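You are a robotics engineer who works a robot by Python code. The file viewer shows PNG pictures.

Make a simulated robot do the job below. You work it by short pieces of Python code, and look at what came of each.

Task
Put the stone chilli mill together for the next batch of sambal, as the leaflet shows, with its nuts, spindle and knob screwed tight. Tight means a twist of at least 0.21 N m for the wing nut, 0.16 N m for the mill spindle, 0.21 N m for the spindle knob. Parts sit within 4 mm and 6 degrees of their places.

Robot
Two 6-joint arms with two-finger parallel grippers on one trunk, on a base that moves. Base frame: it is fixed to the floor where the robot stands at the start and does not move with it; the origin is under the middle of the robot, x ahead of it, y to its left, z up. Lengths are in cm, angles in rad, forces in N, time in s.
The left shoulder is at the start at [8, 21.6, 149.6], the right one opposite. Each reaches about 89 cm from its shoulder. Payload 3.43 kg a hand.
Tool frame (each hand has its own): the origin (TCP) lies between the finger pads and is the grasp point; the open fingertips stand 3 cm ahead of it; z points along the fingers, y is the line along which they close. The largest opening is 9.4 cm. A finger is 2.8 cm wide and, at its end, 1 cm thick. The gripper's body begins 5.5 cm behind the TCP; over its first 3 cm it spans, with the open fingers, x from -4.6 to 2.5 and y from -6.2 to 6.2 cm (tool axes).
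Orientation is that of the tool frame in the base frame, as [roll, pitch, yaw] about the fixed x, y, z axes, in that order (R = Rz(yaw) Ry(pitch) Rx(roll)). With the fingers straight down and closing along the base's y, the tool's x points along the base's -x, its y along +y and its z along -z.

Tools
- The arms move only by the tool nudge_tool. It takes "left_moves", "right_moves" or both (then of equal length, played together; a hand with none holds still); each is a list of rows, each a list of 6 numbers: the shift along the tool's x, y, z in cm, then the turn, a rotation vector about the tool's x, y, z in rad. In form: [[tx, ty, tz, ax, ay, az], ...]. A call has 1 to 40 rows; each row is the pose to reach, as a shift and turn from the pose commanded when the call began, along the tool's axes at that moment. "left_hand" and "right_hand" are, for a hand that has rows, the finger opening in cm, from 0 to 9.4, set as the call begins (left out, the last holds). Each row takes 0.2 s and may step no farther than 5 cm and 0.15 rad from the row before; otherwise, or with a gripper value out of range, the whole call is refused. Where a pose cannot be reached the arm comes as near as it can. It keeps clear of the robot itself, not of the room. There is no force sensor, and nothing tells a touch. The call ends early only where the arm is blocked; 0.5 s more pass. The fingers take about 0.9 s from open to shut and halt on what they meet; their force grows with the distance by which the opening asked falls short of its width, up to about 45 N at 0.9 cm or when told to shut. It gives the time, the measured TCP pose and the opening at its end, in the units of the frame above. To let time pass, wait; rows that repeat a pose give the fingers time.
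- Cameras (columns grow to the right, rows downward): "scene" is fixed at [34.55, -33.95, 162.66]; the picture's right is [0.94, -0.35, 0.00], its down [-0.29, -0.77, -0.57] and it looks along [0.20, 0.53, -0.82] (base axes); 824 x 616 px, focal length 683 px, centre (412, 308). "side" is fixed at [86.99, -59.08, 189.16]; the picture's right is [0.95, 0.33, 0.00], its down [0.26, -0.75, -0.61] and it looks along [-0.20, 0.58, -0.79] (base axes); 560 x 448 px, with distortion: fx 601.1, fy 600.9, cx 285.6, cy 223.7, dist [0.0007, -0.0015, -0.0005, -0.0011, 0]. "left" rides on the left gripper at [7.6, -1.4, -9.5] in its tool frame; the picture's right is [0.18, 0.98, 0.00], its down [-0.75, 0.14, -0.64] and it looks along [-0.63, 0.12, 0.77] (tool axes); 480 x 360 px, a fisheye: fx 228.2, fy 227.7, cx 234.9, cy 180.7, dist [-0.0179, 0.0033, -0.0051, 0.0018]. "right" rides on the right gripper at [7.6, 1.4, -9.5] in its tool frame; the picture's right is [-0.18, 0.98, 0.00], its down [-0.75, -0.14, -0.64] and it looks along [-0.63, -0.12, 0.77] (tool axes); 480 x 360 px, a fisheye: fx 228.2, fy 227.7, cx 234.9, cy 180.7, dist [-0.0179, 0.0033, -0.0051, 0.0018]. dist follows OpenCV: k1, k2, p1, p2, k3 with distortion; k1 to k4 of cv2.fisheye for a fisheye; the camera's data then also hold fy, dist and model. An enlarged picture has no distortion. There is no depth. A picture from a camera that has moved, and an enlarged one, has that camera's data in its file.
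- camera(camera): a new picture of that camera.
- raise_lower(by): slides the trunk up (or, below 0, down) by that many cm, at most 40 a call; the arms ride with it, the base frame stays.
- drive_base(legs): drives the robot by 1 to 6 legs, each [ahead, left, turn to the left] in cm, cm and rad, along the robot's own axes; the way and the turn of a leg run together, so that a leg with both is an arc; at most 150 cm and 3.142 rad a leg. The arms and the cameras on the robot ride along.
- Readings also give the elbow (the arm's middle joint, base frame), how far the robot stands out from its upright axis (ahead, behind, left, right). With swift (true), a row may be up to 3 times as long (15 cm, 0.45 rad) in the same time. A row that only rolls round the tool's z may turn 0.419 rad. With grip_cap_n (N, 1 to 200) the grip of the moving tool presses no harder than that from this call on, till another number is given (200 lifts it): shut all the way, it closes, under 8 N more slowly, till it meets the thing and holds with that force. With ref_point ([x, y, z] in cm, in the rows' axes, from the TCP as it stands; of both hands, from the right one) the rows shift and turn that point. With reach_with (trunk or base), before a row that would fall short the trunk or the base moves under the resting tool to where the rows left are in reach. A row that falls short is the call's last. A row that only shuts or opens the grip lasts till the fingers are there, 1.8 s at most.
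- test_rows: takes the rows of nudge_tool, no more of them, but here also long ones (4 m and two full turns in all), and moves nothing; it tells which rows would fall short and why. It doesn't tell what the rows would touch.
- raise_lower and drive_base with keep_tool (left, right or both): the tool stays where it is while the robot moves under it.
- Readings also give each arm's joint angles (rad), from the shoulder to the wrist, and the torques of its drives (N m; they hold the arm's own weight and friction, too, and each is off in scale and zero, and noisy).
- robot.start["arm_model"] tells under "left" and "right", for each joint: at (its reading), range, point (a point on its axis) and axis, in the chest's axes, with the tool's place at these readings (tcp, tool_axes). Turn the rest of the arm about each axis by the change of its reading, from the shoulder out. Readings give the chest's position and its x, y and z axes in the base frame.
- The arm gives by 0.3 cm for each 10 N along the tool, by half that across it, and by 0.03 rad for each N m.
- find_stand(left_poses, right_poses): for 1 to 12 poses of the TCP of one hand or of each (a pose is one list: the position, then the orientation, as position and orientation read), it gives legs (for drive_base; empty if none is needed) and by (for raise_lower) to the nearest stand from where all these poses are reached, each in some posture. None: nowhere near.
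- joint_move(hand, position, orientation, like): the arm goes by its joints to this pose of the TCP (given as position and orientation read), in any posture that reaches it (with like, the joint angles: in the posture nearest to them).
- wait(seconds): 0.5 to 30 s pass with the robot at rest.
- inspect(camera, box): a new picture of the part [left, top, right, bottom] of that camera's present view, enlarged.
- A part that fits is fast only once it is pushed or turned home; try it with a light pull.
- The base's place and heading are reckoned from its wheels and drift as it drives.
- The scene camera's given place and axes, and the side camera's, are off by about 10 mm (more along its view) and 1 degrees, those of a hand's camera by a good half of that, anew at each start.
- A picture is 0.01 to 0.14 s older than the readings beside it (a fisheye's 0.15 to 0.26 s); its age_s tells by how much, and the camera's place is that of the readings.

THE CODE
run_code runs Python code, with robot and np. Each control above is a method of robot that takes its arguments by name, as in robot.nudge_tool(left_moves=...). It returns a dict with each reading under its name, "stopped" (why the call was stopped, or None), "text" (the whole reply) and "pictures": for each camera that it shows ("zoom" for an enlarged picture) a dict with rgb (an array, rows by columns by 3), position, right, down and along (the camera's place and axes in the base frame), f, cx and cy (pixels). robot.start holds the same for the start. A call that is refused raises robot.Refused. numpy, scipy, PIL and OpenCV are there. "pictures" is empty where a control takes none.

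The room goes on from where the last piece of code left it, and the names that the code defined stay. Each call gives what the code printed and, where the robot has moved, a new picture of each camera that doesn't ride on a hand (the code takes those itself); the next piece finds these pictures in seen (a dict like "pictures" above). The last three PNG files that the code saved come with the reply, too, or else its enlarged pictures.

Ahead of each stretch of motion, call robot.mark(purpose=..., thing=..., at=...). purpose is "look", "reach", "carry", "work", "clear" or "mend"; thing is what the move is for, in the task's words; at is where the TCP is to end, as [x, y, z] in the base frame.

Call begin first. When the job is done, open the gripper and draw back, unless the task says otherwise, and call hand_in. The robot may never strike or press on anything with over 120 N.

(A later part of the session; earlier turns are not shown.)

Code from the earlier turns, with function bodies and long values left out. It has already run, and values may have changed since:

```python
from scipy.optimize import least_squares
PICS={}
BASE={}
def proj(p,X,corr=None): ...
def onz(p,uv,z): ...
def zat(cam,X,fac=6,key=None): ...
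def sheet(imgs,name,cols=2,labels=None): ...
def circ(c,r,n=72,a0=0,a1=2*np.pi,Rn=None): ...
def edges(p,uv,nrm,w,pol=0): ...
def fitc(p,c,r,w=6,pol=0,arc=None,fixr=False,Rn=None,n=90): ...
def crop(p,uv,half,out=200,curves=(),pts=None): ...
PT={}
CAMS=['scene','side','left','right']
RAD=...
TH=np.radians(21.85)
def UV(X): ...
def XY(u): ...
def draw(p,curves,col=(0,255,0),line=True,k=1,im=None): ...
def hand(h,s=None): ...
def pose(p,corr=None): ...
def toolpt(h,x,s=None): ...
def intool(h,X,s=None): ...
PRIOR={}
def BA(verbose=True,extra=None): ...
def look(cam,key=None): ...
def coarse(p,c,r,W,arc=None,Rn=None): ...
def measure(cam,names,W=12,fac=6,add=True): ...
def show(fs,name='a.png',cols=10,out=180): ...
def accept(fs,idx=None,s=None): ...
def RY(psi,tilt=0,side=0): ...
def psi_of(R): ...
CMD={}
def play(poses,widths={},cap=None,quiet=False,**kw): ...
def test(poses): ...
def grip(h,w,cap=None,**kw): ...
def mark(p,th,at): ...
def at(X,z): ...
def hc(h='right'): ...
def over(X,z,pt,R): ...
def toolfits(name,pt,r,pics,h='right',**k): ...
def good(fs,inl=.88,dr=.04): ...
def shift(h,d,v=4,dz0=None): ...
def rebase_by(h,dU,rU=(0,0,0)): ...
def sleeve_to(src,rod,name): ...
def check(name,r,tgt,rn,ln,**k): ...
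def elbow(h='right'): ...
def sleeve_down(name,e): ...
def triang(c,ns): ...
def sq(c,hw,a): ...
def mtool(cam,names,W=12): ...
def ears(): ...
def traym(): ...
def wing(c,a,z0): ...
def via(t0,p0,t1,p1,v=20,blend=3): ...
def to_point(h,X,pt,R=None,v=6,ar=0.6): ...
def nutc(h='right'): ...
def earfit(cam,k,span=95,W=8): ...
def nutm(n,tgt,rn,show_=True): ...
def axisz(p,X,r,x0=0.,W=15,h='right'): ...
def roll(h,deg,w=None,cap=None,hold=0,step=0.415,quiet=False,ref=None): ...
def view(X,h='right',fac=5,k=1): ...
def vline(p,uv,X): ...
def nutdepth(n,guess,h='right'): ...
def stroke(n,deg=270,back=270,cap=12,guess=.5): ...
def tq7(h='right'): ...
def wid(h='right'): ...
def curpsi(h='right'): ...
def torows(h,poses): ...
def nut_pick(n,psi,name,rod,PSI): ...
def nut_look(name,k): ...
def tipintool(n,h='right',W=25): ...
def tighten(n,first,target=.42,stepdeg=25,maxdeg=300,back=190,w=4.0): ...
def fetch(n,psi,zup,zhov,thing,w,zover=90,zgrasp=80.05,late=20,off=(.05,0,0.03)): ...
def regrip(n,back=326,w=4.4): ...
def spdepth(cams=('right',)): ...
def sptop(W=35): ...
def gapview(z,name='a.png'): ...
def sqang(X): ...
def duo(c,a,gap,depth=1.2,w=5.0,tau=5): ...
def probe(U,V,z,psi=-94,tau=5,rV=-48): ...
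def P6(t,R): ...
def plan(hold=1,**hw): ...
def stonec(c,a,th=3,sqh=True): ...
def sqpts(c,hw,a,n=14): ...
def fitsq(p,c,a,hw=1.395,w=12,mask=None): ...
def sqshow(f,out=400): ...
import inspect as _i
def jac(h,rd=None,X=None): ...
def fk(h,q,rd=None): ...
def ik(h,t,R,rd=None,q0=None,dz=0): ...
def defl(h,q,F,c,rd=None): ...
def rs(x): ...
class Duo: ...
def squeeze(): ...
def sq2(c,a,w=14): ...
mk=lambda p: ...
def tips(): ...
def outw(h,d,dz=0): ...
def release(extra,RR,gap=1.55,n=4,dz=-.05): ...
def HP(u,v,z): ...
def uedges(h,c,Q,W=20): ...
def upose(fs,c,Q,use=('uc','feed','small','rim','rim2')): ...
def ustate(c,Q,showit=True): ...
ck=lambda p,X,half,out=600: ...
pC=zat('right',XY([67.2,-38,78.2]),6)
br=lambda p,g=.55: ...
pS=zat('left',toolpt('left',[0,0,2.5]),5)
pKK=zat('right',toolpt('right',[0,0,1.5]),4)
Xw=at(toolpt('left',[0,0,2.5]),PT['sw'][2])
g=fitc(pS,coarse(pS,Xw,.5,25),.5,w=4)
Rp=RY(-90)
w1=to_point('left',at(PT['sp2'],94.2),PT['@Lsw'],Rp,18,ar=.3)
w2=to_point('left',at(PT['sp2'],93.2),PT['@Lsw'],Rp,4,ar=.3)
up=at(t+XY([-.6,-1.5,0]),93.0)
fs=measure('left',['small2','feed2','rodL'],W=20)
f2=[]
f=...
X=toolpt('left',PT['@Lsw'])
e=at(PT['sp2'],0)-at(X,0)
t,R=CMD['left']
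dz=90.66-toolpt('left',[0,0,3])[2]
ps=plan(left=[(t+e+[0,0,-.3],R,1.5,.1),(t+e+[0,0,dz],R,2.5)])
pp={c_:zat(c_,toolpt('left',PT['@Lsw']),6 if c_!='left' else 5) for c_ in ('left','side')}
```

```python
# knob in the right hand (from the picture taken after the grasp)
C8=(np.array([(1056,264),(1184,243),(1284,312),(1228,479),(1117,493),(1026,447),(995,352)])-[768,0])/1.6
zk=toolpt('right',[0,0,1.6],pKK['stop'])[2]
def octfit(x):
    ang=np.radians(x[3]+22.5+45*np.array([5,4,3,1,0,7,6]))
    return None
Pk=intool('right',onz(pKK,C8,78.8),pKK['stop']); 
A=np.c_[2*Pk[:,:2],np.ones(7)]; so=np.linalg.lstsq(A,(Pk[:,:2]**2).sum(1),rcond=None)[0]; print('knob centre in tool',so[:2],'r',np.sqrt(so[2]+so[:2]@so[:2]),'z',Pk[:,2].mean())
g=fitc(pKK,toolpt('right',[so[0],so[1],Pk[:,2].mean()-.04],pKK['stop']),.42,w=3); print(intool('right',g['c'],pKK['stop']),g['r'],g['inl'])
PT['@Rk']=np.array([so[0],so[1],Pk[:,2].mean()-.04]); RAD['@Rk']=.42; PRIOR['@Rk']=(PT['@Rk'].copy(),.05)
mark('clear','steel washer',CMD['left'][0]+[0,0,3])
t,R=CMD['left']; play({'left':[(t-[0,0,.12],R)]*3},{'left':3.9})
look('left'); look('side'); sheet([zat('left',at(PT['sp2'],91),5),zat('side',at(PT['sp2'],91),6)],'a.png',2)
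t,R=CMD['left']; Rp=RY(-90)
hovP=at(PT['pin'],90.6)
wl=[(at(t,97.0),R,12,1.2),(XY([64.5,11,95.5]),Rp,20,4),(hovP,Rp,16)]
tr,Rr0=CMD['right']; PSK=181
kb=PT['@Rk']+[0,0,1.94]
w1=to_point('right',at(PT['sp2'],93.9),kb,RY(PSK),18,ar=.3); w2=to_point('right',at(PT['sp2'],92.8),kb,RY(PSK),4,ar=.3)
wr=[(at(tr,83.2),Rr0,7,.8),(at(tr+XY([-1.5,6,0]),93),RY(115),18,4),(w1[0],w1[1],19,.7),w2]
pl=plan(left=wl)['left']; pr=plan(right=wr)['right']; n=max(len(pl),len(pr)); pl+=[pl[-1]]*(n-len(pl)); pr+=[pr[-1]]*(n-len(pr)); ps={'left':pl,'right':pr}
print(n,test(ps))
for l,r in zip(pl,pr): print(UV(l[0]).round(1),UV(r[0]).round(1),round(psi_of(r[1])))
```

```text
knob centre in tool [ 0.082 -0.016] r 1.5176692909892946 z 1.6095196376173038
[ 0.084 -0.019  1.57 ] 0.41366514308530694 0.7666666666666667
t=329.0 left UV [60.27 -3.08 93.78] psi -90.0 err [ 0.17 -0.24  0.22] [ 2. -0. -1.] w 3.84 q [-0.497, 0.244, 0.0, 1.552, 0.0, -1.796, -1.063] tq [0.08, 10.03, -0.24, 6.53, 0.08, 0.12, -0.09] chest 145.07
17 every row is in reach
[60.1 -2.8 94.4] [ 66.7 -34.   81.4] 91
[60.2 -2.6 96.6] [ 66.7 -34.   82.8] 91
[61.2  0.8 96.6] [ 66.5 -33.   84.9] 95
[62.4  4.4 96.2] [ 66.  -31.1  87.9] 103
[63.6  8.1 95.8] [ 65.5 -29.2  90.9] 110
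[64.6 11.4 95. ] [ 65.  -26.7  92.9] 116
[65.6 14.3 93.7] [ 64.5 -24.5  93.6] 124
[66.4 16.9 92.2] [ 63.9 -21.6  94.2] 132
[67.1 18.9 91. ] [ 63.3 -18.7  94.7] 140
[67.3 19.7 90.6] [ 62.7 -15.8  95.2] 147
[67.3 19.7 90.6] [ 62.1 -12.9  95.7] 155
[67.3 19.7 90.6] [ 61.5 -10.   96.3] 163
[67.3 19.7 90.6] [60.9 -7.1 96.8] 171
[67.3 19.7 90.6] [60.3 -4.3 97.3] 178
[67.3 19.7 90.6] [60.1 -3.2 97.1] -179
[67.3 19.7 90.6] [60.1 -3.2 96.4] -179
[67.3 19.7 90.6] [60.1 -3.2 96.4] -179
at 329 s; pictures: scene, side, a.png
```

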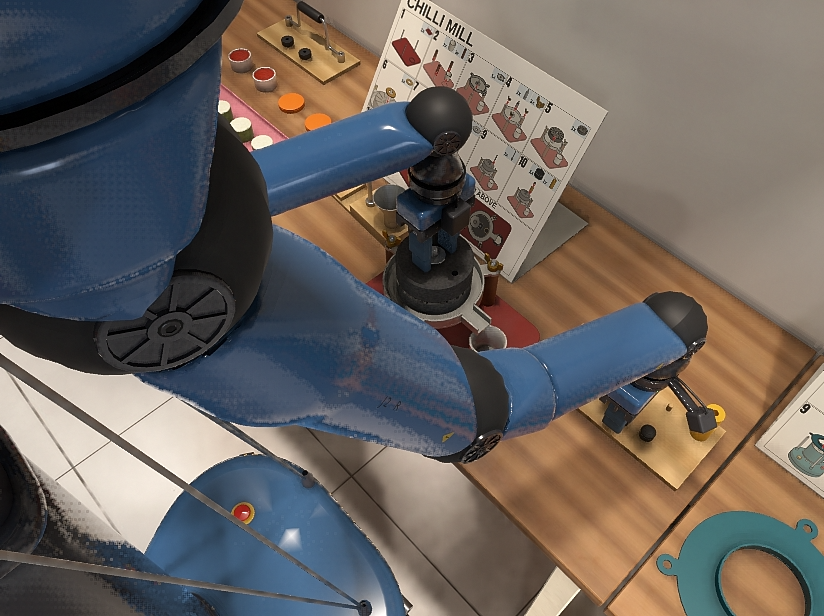

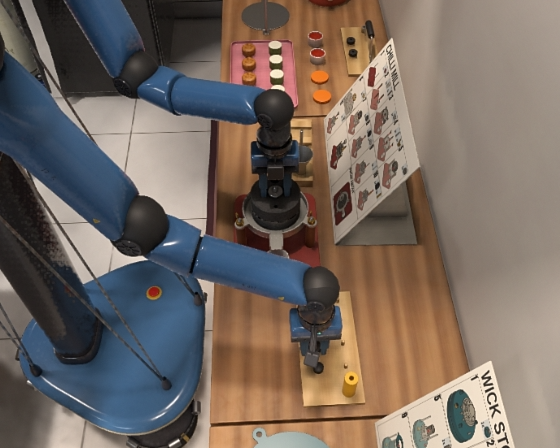

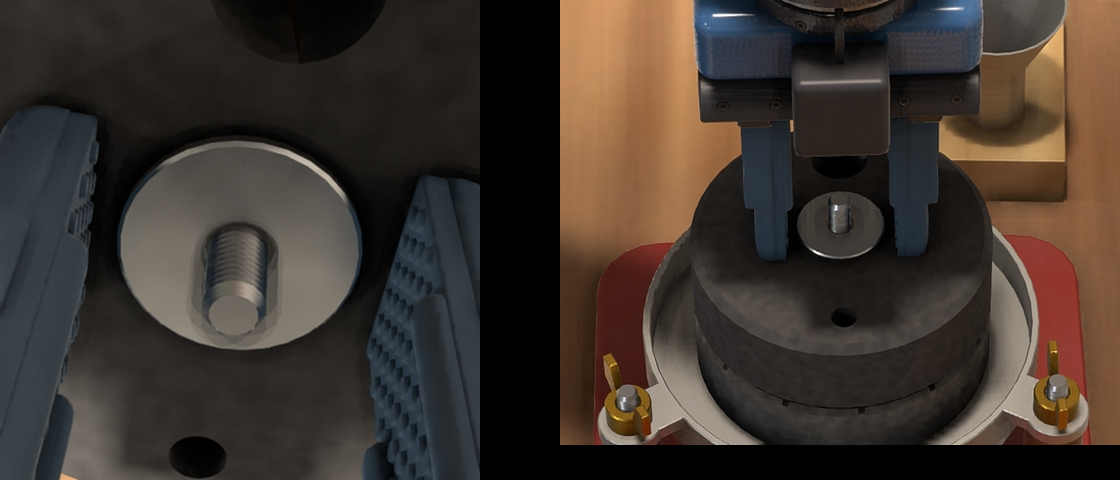

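```python
mark('carry','spindle knob',over(PT['sp2'],91.3,kb,RY(PSK)))
play(ps)
for c_ in CAMS: look(c_)
fs=measure('right',['small2','feed2','rodL','rodF','rodN'],W=20)+measure('left',['pin','fun'],W=20)
f2=mtool('right',['@Rk'],W=10)
show(fs+f2,'b.png',out=220)
Xk=toolpt('right',PT['@Rk']); pp={c_:zat(c_,Xk-[0,0,1],6 if c_!='right' else 3.5) for c_ in ('right','scene','side')}
sheet([draw(pp[c_],[circ(Xk,1.53),circ(PT['sp2'],.3),circ(Xk-[0,0,1.94],.8)],k={'right':1.5,'scene':1,'side':1.4}[c_]) for c_ in pp]+[draw(BASE['left'],[],k=1.6)],'a.png',2)
```

```text
t=332.6 left UV [67.46 19.54 90.68] psi -90.0 err [ 0.11 -0.12  0.08] [ 1.  0. -0.] w 3.85 q [0.033, 0.284, 0.0, 1.4, 0.0, -1.682, -1.595] tq [0.01, 13.34, 0.35, 7.77, 0.1, 0.05, -0.09] chest 145.05
t=332.6 right UV [60.12 -3.11 96.38] psi -179.0 err [0.02 0.05 0.  ] [ 4. -1.  0.] w 2.75 q [-0.517, 0.26, 0.0, 1.613, 0.002, -1.874, -2.653] tq [0.36, 13.04, -0.55, 7.52, -0.01, -0.06, 0.18] chest 145.05
at 333 s; pictures: scene, side, b.png, a.png
```

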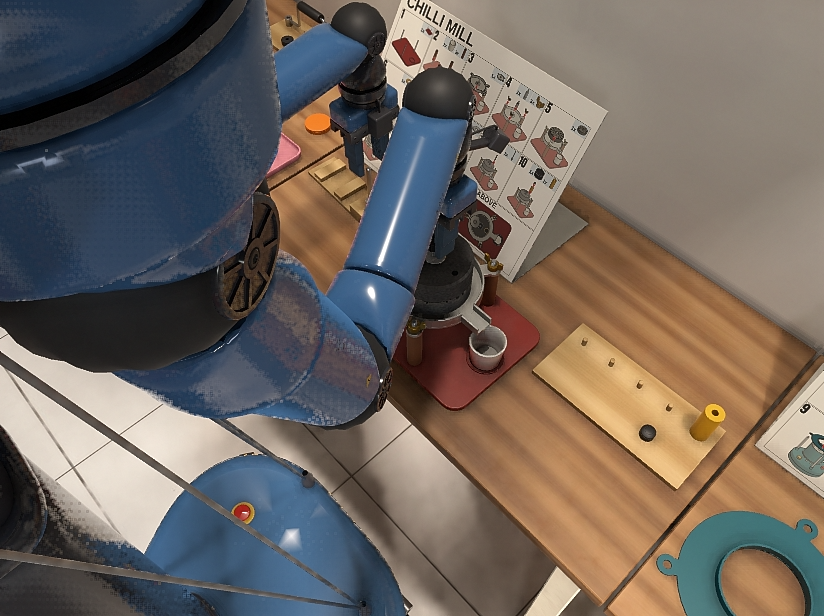

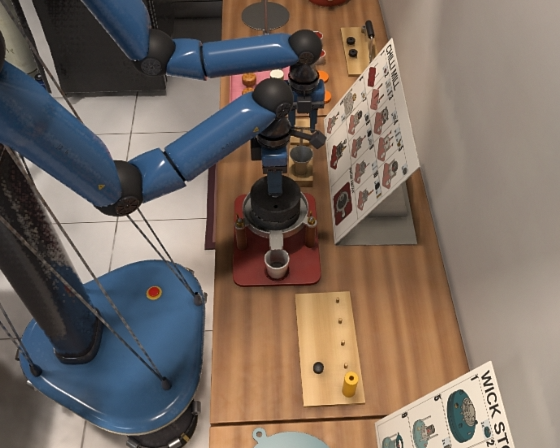

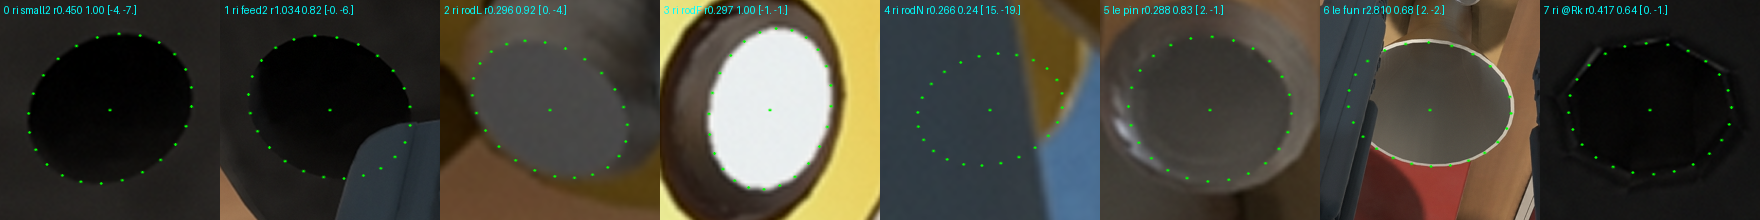

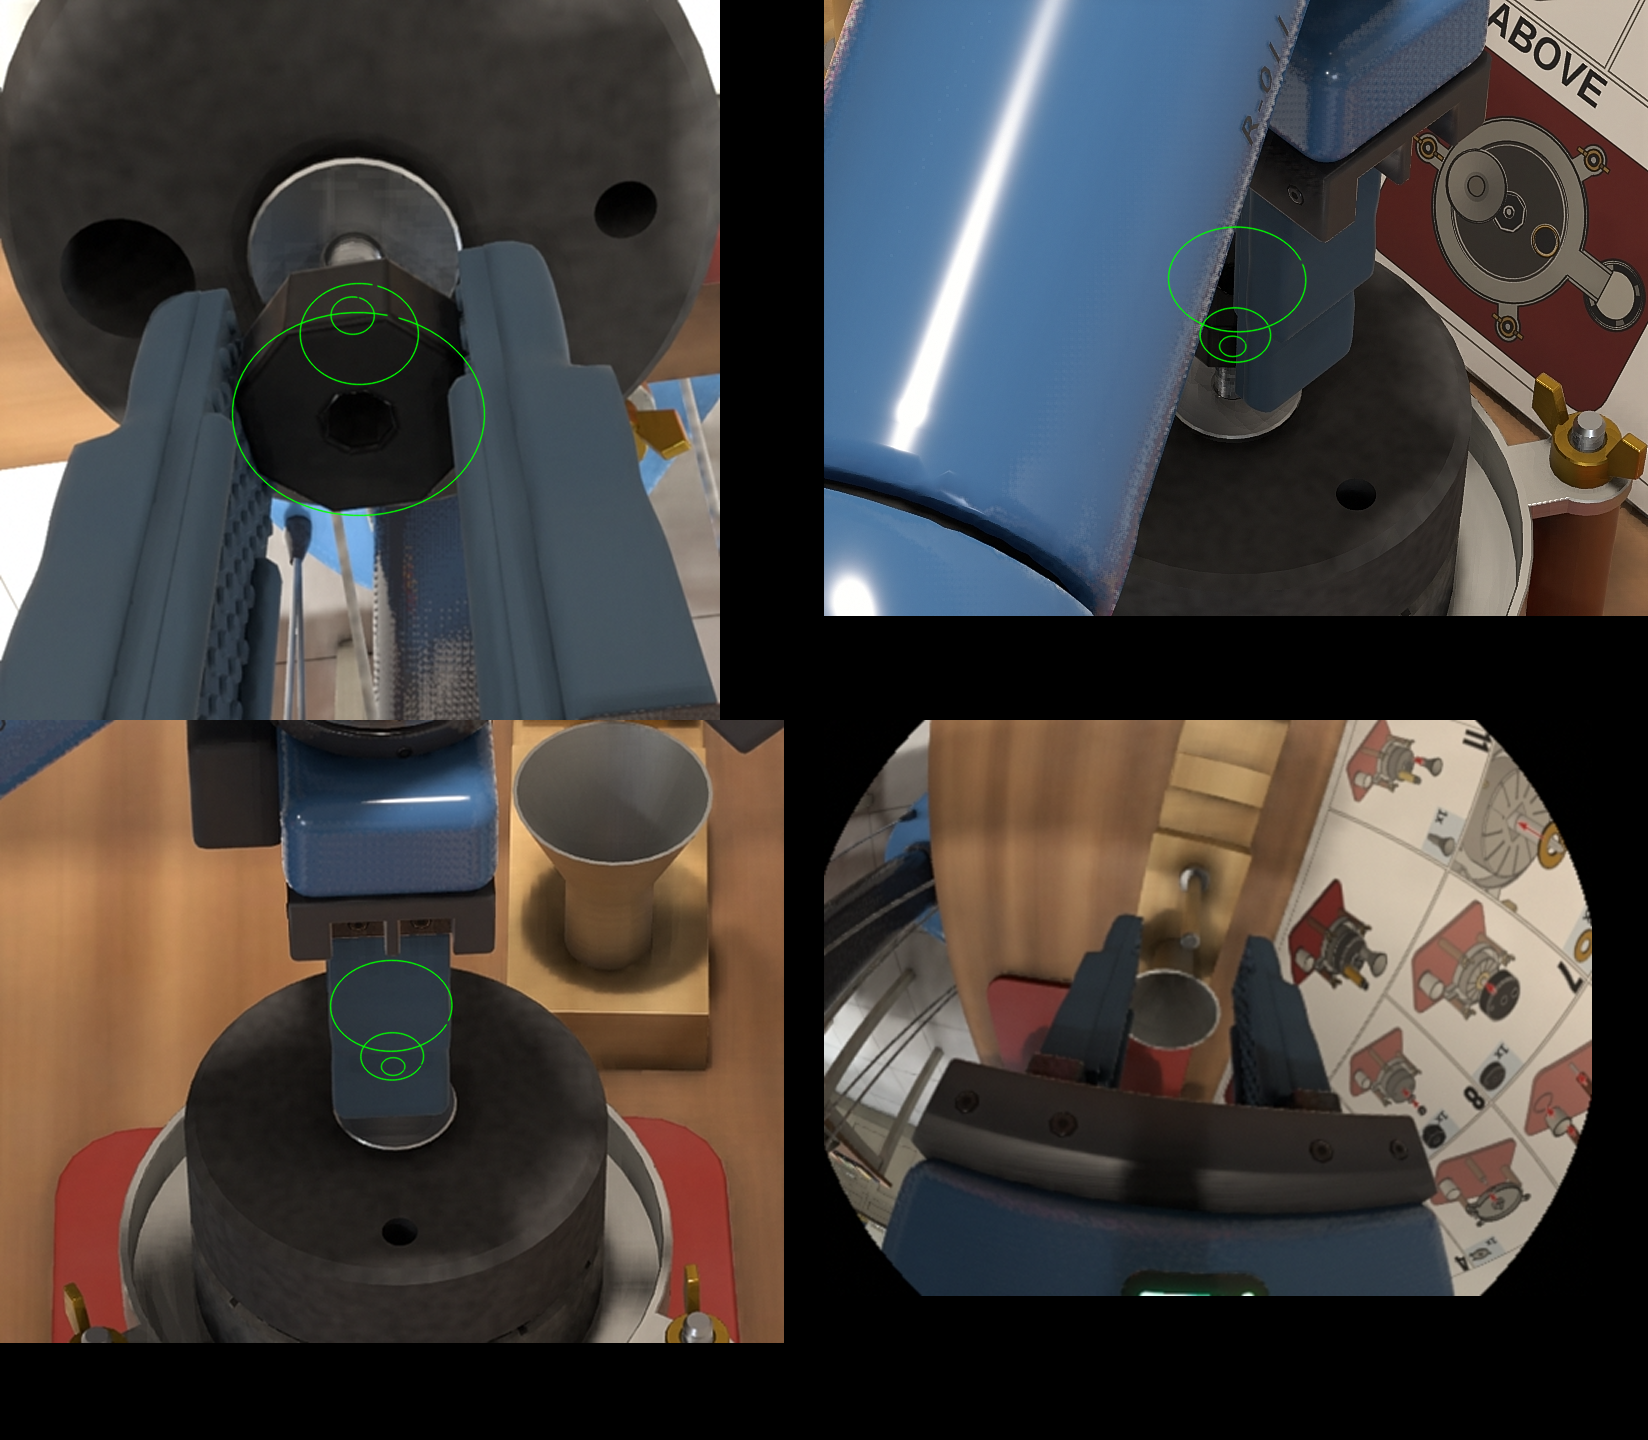

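```python
accept(fs,[0,1,2,3,5],s=.6); accept(fs,[6],s=2); BA(False); hc('right'); hc('left')
def octp(c,ap,a,n=9):
    P=[];T=[]
    for k in range(8):
        an=TH+np.radians(a+45*k); nn=np.array([np.cos(an),np.sin(an),0]); tt=np.array([-nn[1],nn[0],0])
        for s in np.linspace(-.42,.42,n): P.append(c+nn*ap+tt*s); T.append(tt)
    return np.array(P),np.array(T)
def fitoct(p,c,a,ap=1.41,w=5,sides=range(8)):
    c=np.array(c,float); q=dict(p); q['rgb']=br(p,.5); q['key']=p['key']+'b'; q.pop('F',None)
    msk=np.repeat([k in sides for k in range(8)],9)
    for ww in(w,3,2.5):
        X,T=octp(c,ap,a); uv=proj(p,X); tg=proj(p,X+T*.01)-uv; tg/=np.linalg.norm(tg,axis=1)[:,None]; nr=np.c_[tg[:,1],-tg[:,0]]; nr*=np.sign(((uv-proj(p,c))*nr).sum(1))[:,None]
        s,m,ok=edges(q,uv,nr,ww,1); E=uv+nr*s[:,None]; ok&=msk
        so=least_squares(lambda x:((proj(p,octp(np.array([x[0],x[1],c[2]]),x[3],x[2])[0])-E)*nr).sum(1)[ok],[c[0],c[1],a,ap],loss='cauchy',f_scale=.7,x_scale=[.02,.02,1,.02]); c[:2]=so.x[:2]; a=so.x[2]; ap=so.x[3]
    im=crop(q,proj(p,c)[0],np.abs(proj(p,octp(c,ap,a)[0])-proj(p,c)).max()*1.4,600,[proj(p,octp(c,ap,a)[0][msk])])
    return c,a,ap,(np.abs(so.fun)<1).mean(),im
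old=[p for p in PICS.values() if p['cam']=='right' and p.get('stop')==pC['stop'] and 1000<p['f']<1250 and np.linalg.norm(proj(p,PT['knob'])[0]-240)<60][-1]
r0=fitoct(old,at(PT['knob'],78.78),1.3); print('before',UV(r0[0]),r0[1:4])
r1=fitoct(pKK,at(PT['knob'],78.78),1.3,w=8); print('grasped',intool('right',r1[0],pKK['stop']),r1[1:4])
pn=zat('right',Xk,5); r2=fitoct(pn,toolpt('right',PT['@Rk']+[0,0,.06]),1.3,w=8); print('now',intool('right',r2[0]),r2[1:4])
sheet([r0[4],r1[4],r2[4]],'a.png',3)
```

```text
hand-cmd right [-0.024  0.025  0.02 ] [ 2.5 -1.1  1.1]
hand-cmd left [ 0.054 -0.104  0.043] [ 1.2  1.1 -2. ]
before [ 66.887 -33.904  78.78 ] (np.float64(1.1071472281356303), np.float64(1.43584604499126), np.float64(0.9861111111111112))
grasped [ 0.077 -0.015  1.629] (np.float64(1.3295966384015168), np.float64(1.4364029132254923), np.float64(0.9032258064516129))
now [ 0.08  -0.019  1.63 ] (np.float64(0.7612133958800553), np.float64(1.4327377092894338), np.float64(0.9032258064516129))
at 333 s; pictures: a.png
```

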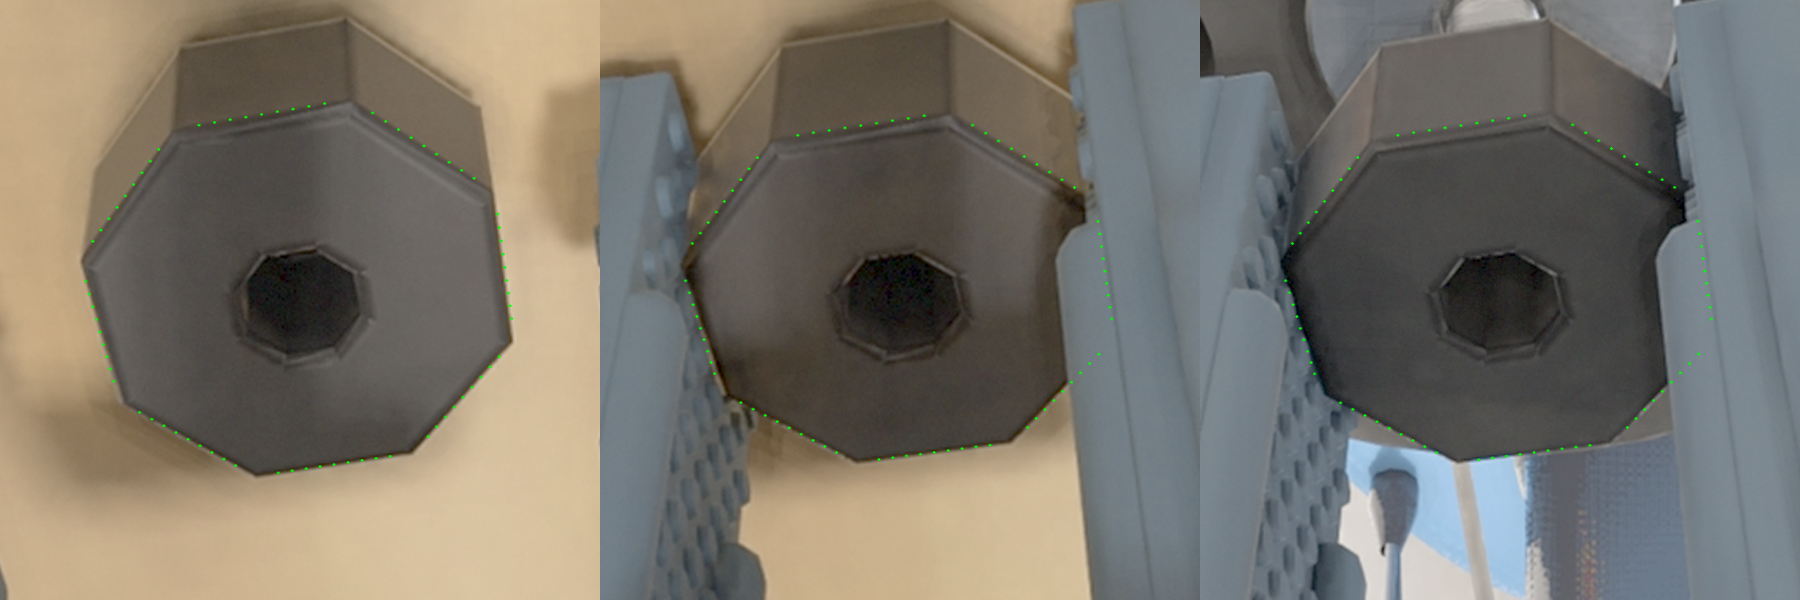

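```python
PT['@Rk']=np.array([.072,-.012,1.57]); PRIOR['@Rk']=(PT['@Rk'].copy(),.03); kb=PT['@Rk']+[0,0,1.94]
X=toolpt('right',kb); print(UV(X),UV(PT['sp2']))
w1=to_point('right',at(PT['sp2'],92.55),kb,RY(191),2,ar=.4); w2=to_point('right',at(PT['sp2'],91.5),kb,RY(191),2.5,ar=.4)
ps=plan(right=[w1+(.1,),w2]); print(len(ps['right']),test(ps)); play(ps)
look('right'); fs=measure('right',['small2','feed2','rodL','rodF'],W=20); accept(fs,good(fs,.8),s=.6); BA(False); hc('right')
f2=mtool('right',['@Rk'],W=10); print(UV(toolpt('right',kb)))
show(fs+f2,'b.png',out=220)
sheet([zat('right',toolpt('right',kb),3.5)],'a.png',1)
```

```text
[60.15  -3.121 92.889] [60.207 -3.016 92.272]
7 every row is in reach
t=334.1 right UV [60.16 -3.19 94.99] psi -168.6 err [ 0.   -0.12  0.  ] [-0.  2.  8.] w 2.75 q [-0.517, 0.258, 0.0, 1.571, 0.003, -1.833, -2.833] tq [0.25, 15.07, 0.32, 7.34, -0.19, 0.2, 0.1] chest 145.05
hand-cmd right [0.017 0.009 0.025] [1.2 2.1 5.9]
[60.236 -3.036 91.504]
at 334 s; pictures: scene, side, b.png, a.png
```

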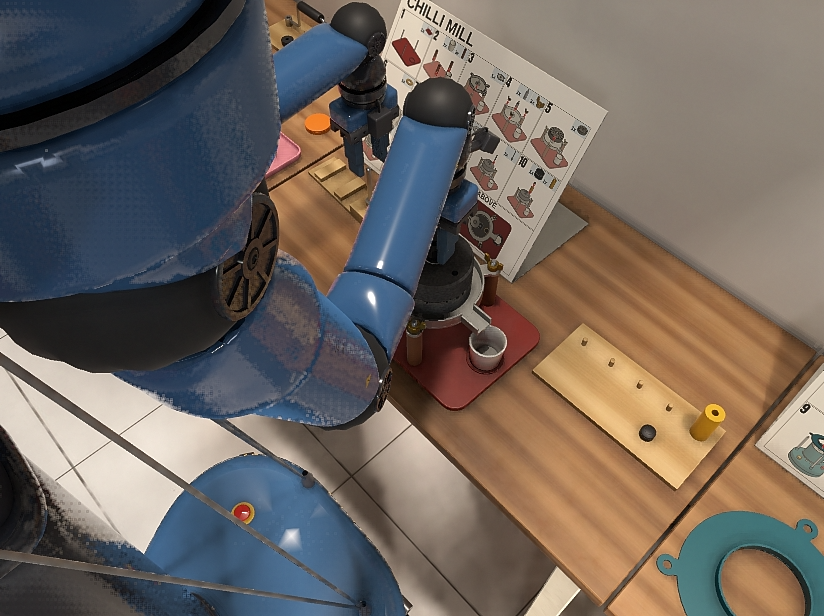

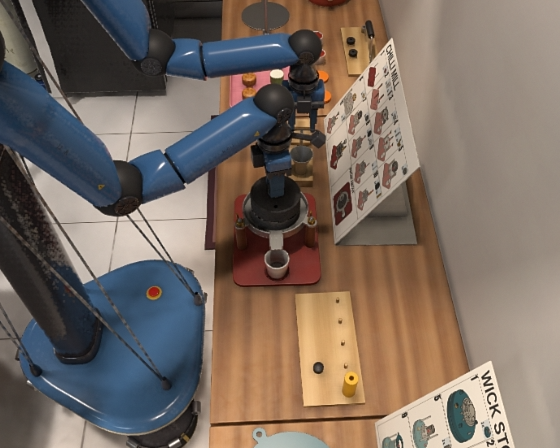

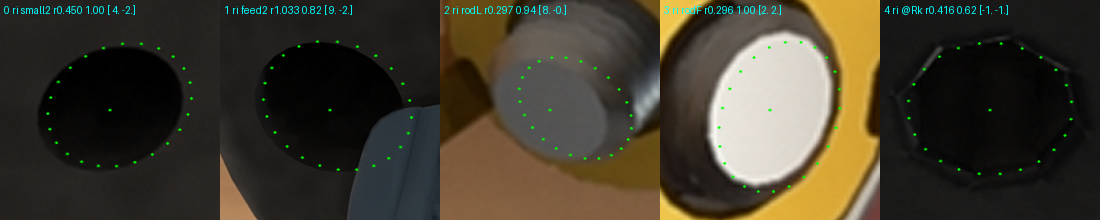

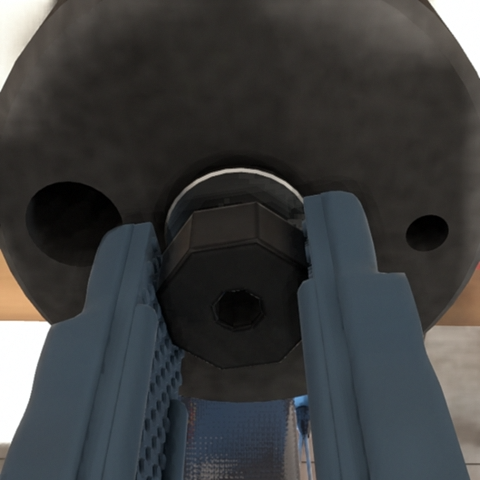

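```python
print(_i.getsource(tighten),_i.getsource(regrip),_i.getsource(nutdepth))
mark('work','spindle knob',CMD['right'][0]-[0,0,.6])
shift('right',XY([-.02,.02,-.48]),2)
def kz(names=('small2','feed2','rodL','rodF','rodN')):
    look('right'); fs=measure('right',list(names),W=20); accept(fs,good(fs,.85,.02),s=.6); BA(False)
    Xk=toolpt('right',PT['@Rk']); p=zat('right',Xk,5); a=psi_of(hand('right')[1]); r=fitoct(p,Xk-[0,0,.06],a%45,w=8)
    t=pose(p)[1]; c=t+(r[0]-t)*1.4345/r[2]
    print('knob top',UV(c+[0,0,.06]).round(3),'in tool',intool('right',c+[0,0,.06]).round(3),'rel angle %.1f'%((r[1]-a+22.5)%45-22.5),'inl %.2f'%r[3],'n',len(good(fs,.85,.02))); hc('right')
    return c+[0,0,.06],r[4]
c,im=kz(); sheet([im],'a.png',1)
```

```text
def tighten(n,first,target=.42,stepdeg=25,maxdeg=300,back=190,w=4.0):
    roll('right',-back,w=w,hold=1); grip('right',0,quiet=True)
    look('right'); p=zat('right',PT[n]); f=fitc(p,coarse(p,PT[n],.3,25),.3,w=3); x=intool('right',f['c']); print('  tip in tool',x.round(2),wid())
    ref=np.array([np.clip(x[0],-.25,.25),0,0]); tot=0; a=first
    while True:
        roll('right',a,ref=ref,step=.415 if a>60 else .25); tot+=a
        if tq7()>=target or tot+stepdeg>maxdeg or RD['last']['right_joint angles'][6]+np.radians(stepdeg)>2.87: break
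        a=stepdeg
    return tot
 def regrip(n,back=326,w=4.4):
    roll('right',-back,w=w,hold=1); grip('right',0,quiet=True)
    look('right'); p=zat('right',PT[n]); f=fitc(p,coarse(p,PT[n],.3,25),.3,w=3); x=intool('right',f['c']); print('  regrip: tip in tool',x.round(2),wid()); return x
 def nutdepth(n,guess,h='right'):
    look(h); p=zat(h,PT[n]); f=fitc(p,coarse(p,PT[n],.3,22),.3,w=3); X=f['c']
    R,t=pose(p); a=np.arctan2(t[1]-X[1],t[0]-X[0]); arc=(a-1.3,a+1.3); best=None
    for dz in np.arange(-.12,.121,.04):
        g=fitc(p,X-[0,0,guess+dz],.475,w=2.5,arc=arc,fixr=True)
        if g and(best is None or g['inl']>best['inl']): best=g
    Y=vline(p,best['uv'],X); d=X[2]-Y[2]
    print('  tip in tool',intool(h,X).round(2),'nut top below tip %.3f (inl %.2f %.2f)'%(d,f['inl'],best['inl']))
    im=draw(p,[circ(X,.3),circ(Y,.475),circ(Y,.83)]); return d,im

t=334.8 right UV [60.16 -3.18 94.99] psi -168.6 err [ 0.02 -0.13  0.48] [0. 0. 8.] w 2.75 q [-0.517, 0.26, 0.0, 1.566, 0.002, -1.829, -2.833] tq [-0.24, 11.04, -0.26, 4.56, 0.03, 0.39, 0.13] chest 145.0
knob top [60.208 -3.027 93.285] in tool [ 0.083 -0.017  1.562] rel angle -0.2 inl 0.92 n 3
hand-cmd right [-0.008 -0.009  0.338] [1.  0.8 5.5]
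at 335 s; pictures: scene, side, a.png
```

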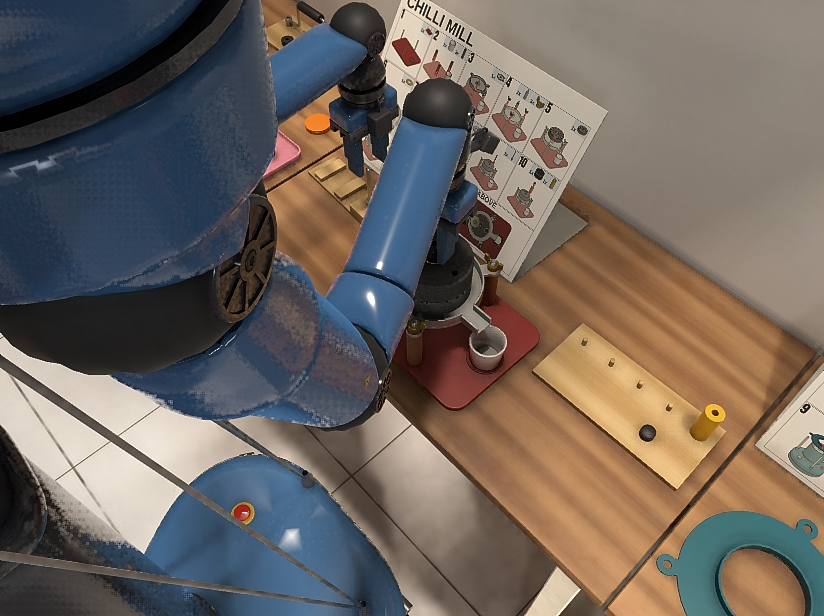

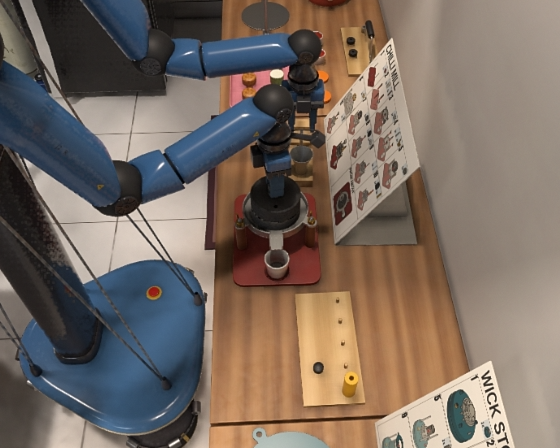

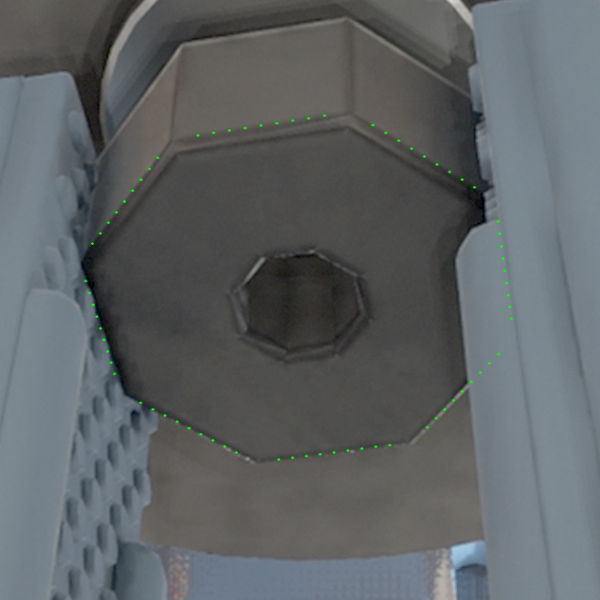

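```python
ref=np.array([.08,-.015,0])
roll('right',315,ref=ref); KT=315
c,im1=kz()
roll('right',-315,w=4.0,hold=1,ref=ref); grip('right',0)
c,im2=kz(); sheet([im1,im2],'a.png',2)
```

```text
t=338.2 (+3.4, 15 rows) roll 315 UV [60.14 -3.01 94.79] w 2.75 q7 2.667 tq [-1.13, 12.19, -0.05, 5.7, 0.25, 0.55, 0.18]
knob top [60.109 -3.032 93.195] in tool [ 0.058 -0.028  1.604] rel angle -0.0 inl 0.86 n 3
hand-cmd right [-0.079  0.003  0.29 ] [-0.3  2.7  5.9]
t=342.3 (+4.1, 16 rows) roll -315 UV [60.12 -2.95 94.49] w 3.97 q7 -2.833 tq [-0.42, 14.16, -0.14, 7.04, -0.12, -0.05, 0.13]
t=343.1 right UV [60.21 -3.   94.46] psi -168.7 err [ 0.07  0.05 -0.05] [3. 1. 5.] w 2.75 q [-0.517, 0.257, 0.0, 1.562, 0.002, -1.819, -2.833] tq [-0.54, 12.39, 0.3, 7.0, 0.18, -0.24, 0.04] chest 145.07
knob top [60.522 -3.024 93.238] in tool [0.311 0.032 1.242] rel angle -0.2 inl 0.62 n 3
hand-cmd right [ 0.072 -0.005 -0.029] [3.  0.7 6.1]
at 343 s; pictures: scene, side, a.png
```

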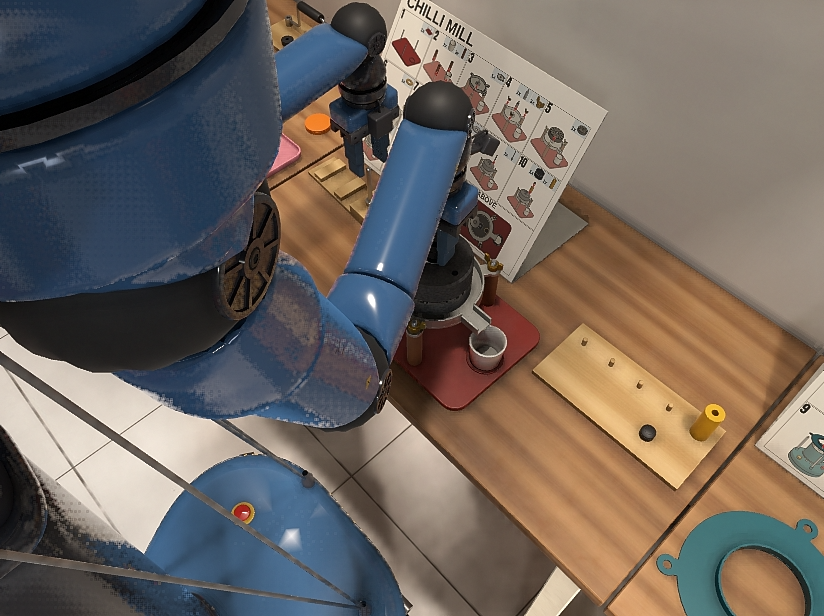

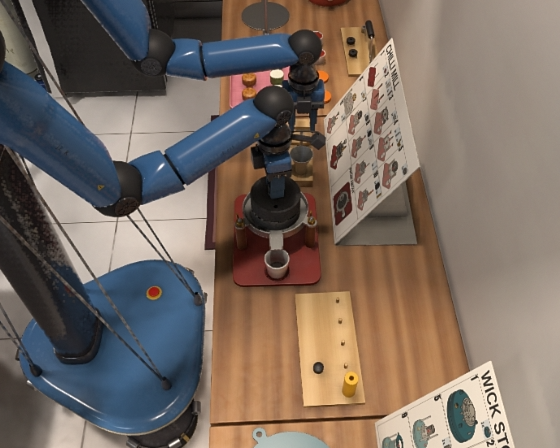

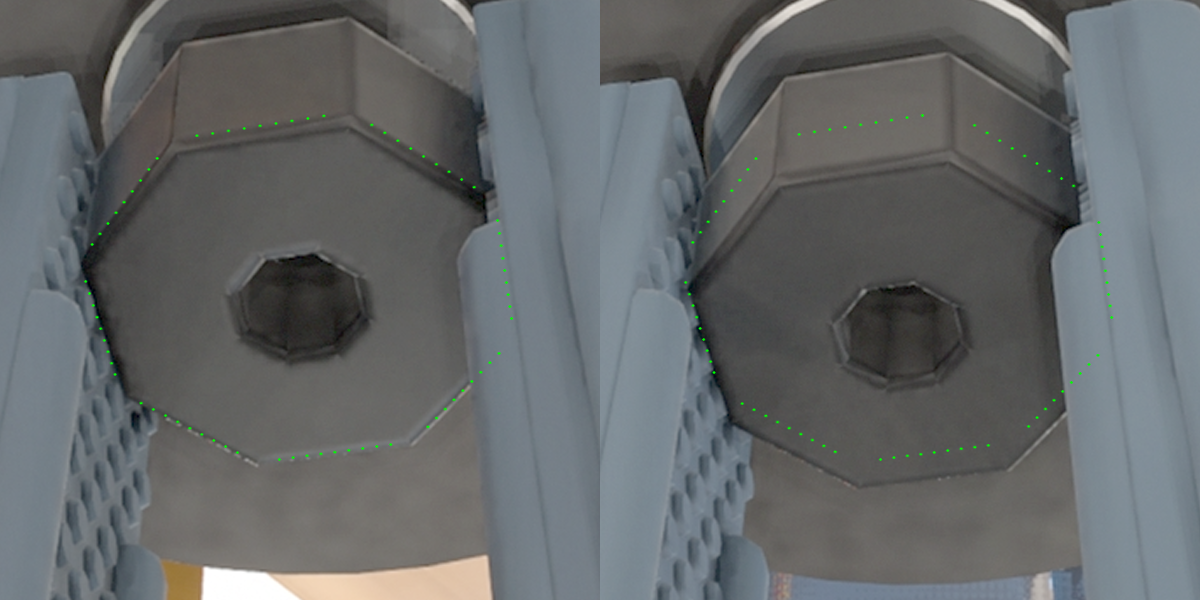

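```python
def kz(z,names=('small2','feed2','rodL','rodF','rodN')):
    look('right'); fs=measure('right',list(names),W=20); accept(fs,good(fs,.85,.02),s=.6); BA(False)
    Xk=at(PT['sp2'],z); p=zat('right',Xk,5); a=psi_of(hand('right')[1]); best=None
    for dz in(-.12,0,.12):
        r=fitoct(p,Xk+[0,0,dz-.06],a%45,ap=1.4345,w=7)
        if best is None or r[3]>best[3]: best=r
    r=best; Y=vline(p,proj(p,r[0])[0],PT['sp2'])+[0,0,.06]
    print('  knob top',UV(Y).round(3),'in tool',intool('right',Y).round(3),'rel angle %.1f'%((r[1]-a+22.5)%45-22.5),'ap %.3f inl %.2f'%(r[2],r[3]),'landmarks',[(f['n'],f['d'].round(0).tolist()) for f in fs if f['inl']>.85])
    return Y,r[4]
c,im0=kz(93.18); x=intool('right',c); ref=np.array([np.clip(x[0],-.2,.2),0,0])
roll('right',315,ref=ref); KT+=315
c,im1=kz(93.07)
roll('right',-315,w=4.0,hold=1,ref=ref); grip('right',0)
c,im2=kz(93.07); sheet([im0,im1,im2],'a.png',3)
```

```text
knob top [60.208 -3.037 93.177] in tool [-0.    -0.017  1.3  ] rel angle -0.2 ap 1.455 inl 0.77 landmarks [('small2', [0.0, 1.0]), ('rodL', [-0.0, 0.0]), ('rodF', [0.0, 0.0])]
t=346.6 (+3.5, 15 rows) roll 315 UV [60.19 -3.12 94.44] w 2.75 q7 2.674 tq [-0.69, 11.46, -0.23, 7.03, 0.35, -0.57, 0.2]
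  knob top [60.204 -3.011 93.055] in tool [0.054 0.025 1.328] rel angle 0.1 ap 1.444 inl 0.69 landmarks [('feed2', [6.0, -2.0]), ('rodL', [6.0, -6.0]), ('rodF', [1.0, 10.0])]
t=350.6 (+4.0, 16 rows) roll -315 UV [60.19 -3.08 94.45] w 3.95 q7 -2.833 tq [0.16, 13.7, 0.1, 7.64, -0.07, -0.25, 0.07]
t=351.1 right UV [60.22 -3.11 94.42] psi -168.6 err [ 0.08 -0.05 -0.09] [-1.  1.  8.] w 2.76 q [-0.518, 0.258, 0.0, 1.555, -0.002, -1.817, -2.834] tq [-0.26, 13.02, -0.57, 7.74, -0.01, -0.1, 0.08] chest 144.99
  knob top [60.209 -3.027 93.129] in tool [-0.003 -0.024  1.209] rel angle -0.9 ap 1.374 inl 0.91 landmarks [('small2', [-3.0, -1.0]), ('rodL', [-1.0, 0.0]), ('rodF', [-3.0, 1.0])]
at 351 s; pictures: scene, side, a.png
```

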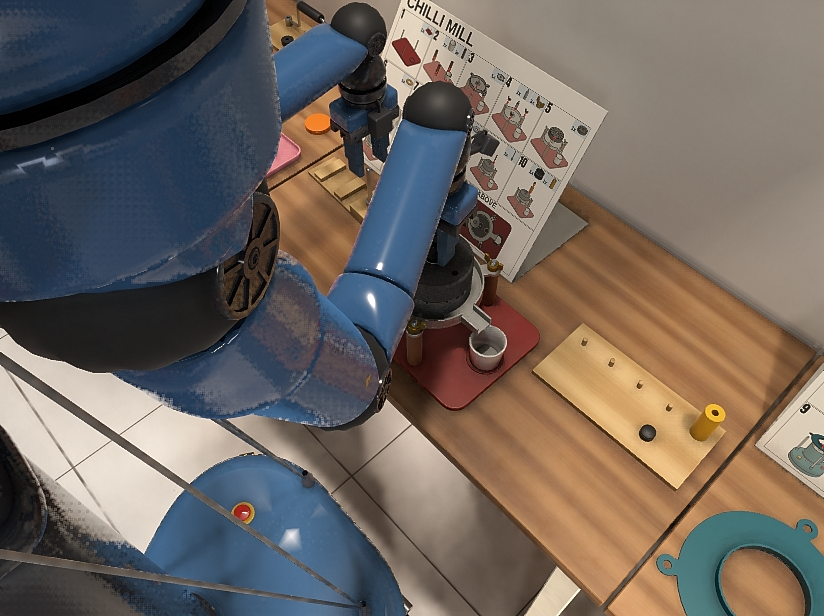

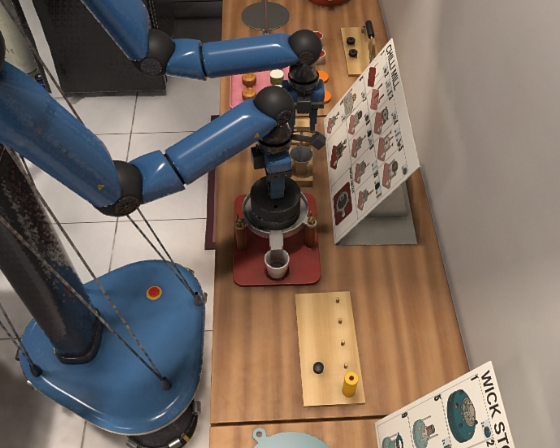

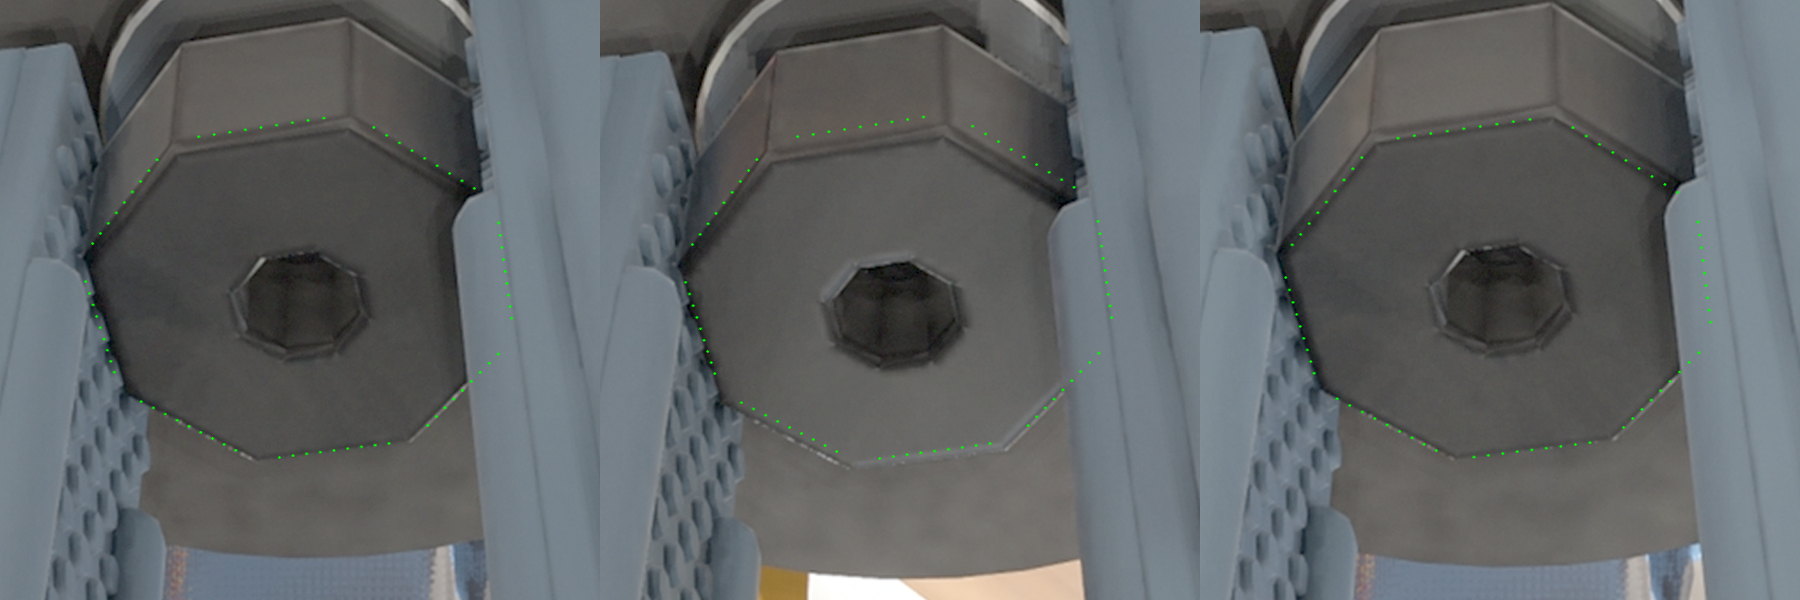

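```python
ref=np.array([0.0,0,0])
roll('right',225,ref=ref); KT+=225
if tq7()<.3: roll('right',90,ref=ref); KT+=90
print(KT)
look('right'); look('side'); look('scene')
sheet([zat('right',at(PT['sp2'],92),4),zat('side',at(PT['sp2'],91),6),zat('scene',at(PT['sp2'],91),6)],'a.png',3)
```

```text
t=353.7 (+2.6, 11 rows) roll 225 UV [60.11 -3.14 94.36] w 2.76 q7 1.1 tq [0.05, 13.17, -0.37, 7.33, 0.17, -0.65, 0.11]
t=355.0 (+1.3, 5 rows) roll 90 UV [60.12 -3.14 94.32] w 2.76 q7 2.669 tq [-0.42, 12.81, 0.27, 7.57, 0.13, -0.66, 0.13]
945
at 355 s; pictures: scene, side
```

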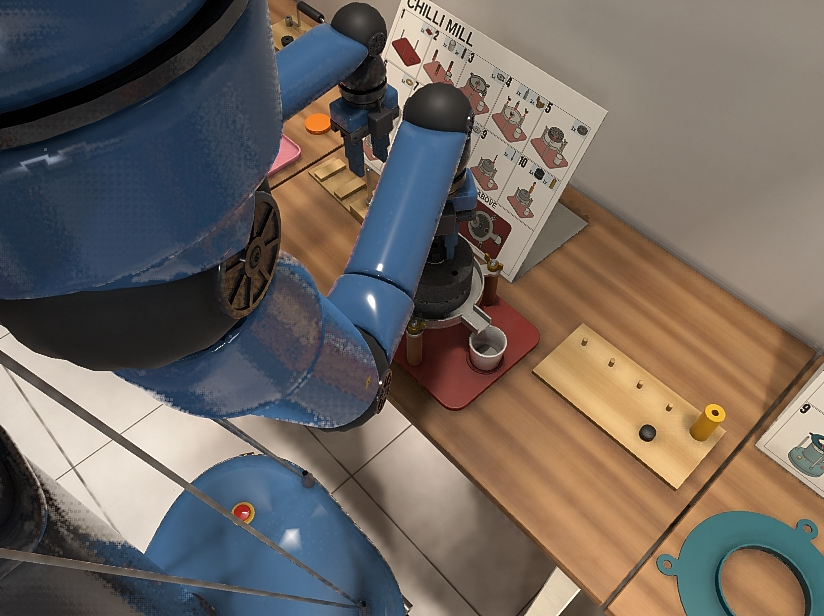

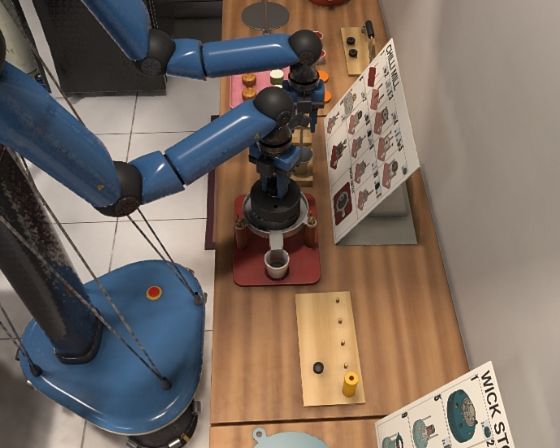

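```python
roll('right',-315,w=4.0,hold=1); grip('right',0,quiet=True); print(wid())
a=150; used=0
while True:
    roll('right',a,step=.415 if a>60 else .25); KT+=a; used+=a
    if tq7()>=.43 or used+30>315: break
    a=30
print(KT)
for c_ in CAMS: look(c_)
sheet([zat('right',at(PT['sp2'],92),4),zat('side',at(PT['sp2'],91),6),zat('scene',at(PT['sp2'],91),6)],'a.png',2)
```

```text
t=359.1 (+4.1, 16 rows) roll -315 UV [60.11 -2.89 94.51] w 3.95 q7 -2.829 tq [-0.27, 13.1, 0.26, 6.61, -0.01, -0.03, 0.16]
2.78
t=361.8 (+2.0, 8 rows) roll 150 UV [60.16 -3.06 94.46] w 2.78 q7 -0.218 tq [-0.56, 12.94, -0.15, 7.53, 0.39, -0.65, 0.39]
t=362.8 (+1.0, 3 rows) roll 30 UV [60.17 -3.06 94.46] w 2.78 q7 0.302 tq [-0.83, 13.25, -0.23, 8.21, 0.49, -0.21, 0.47]
1125
at 363 s; pictures: scene, side, a.png
```

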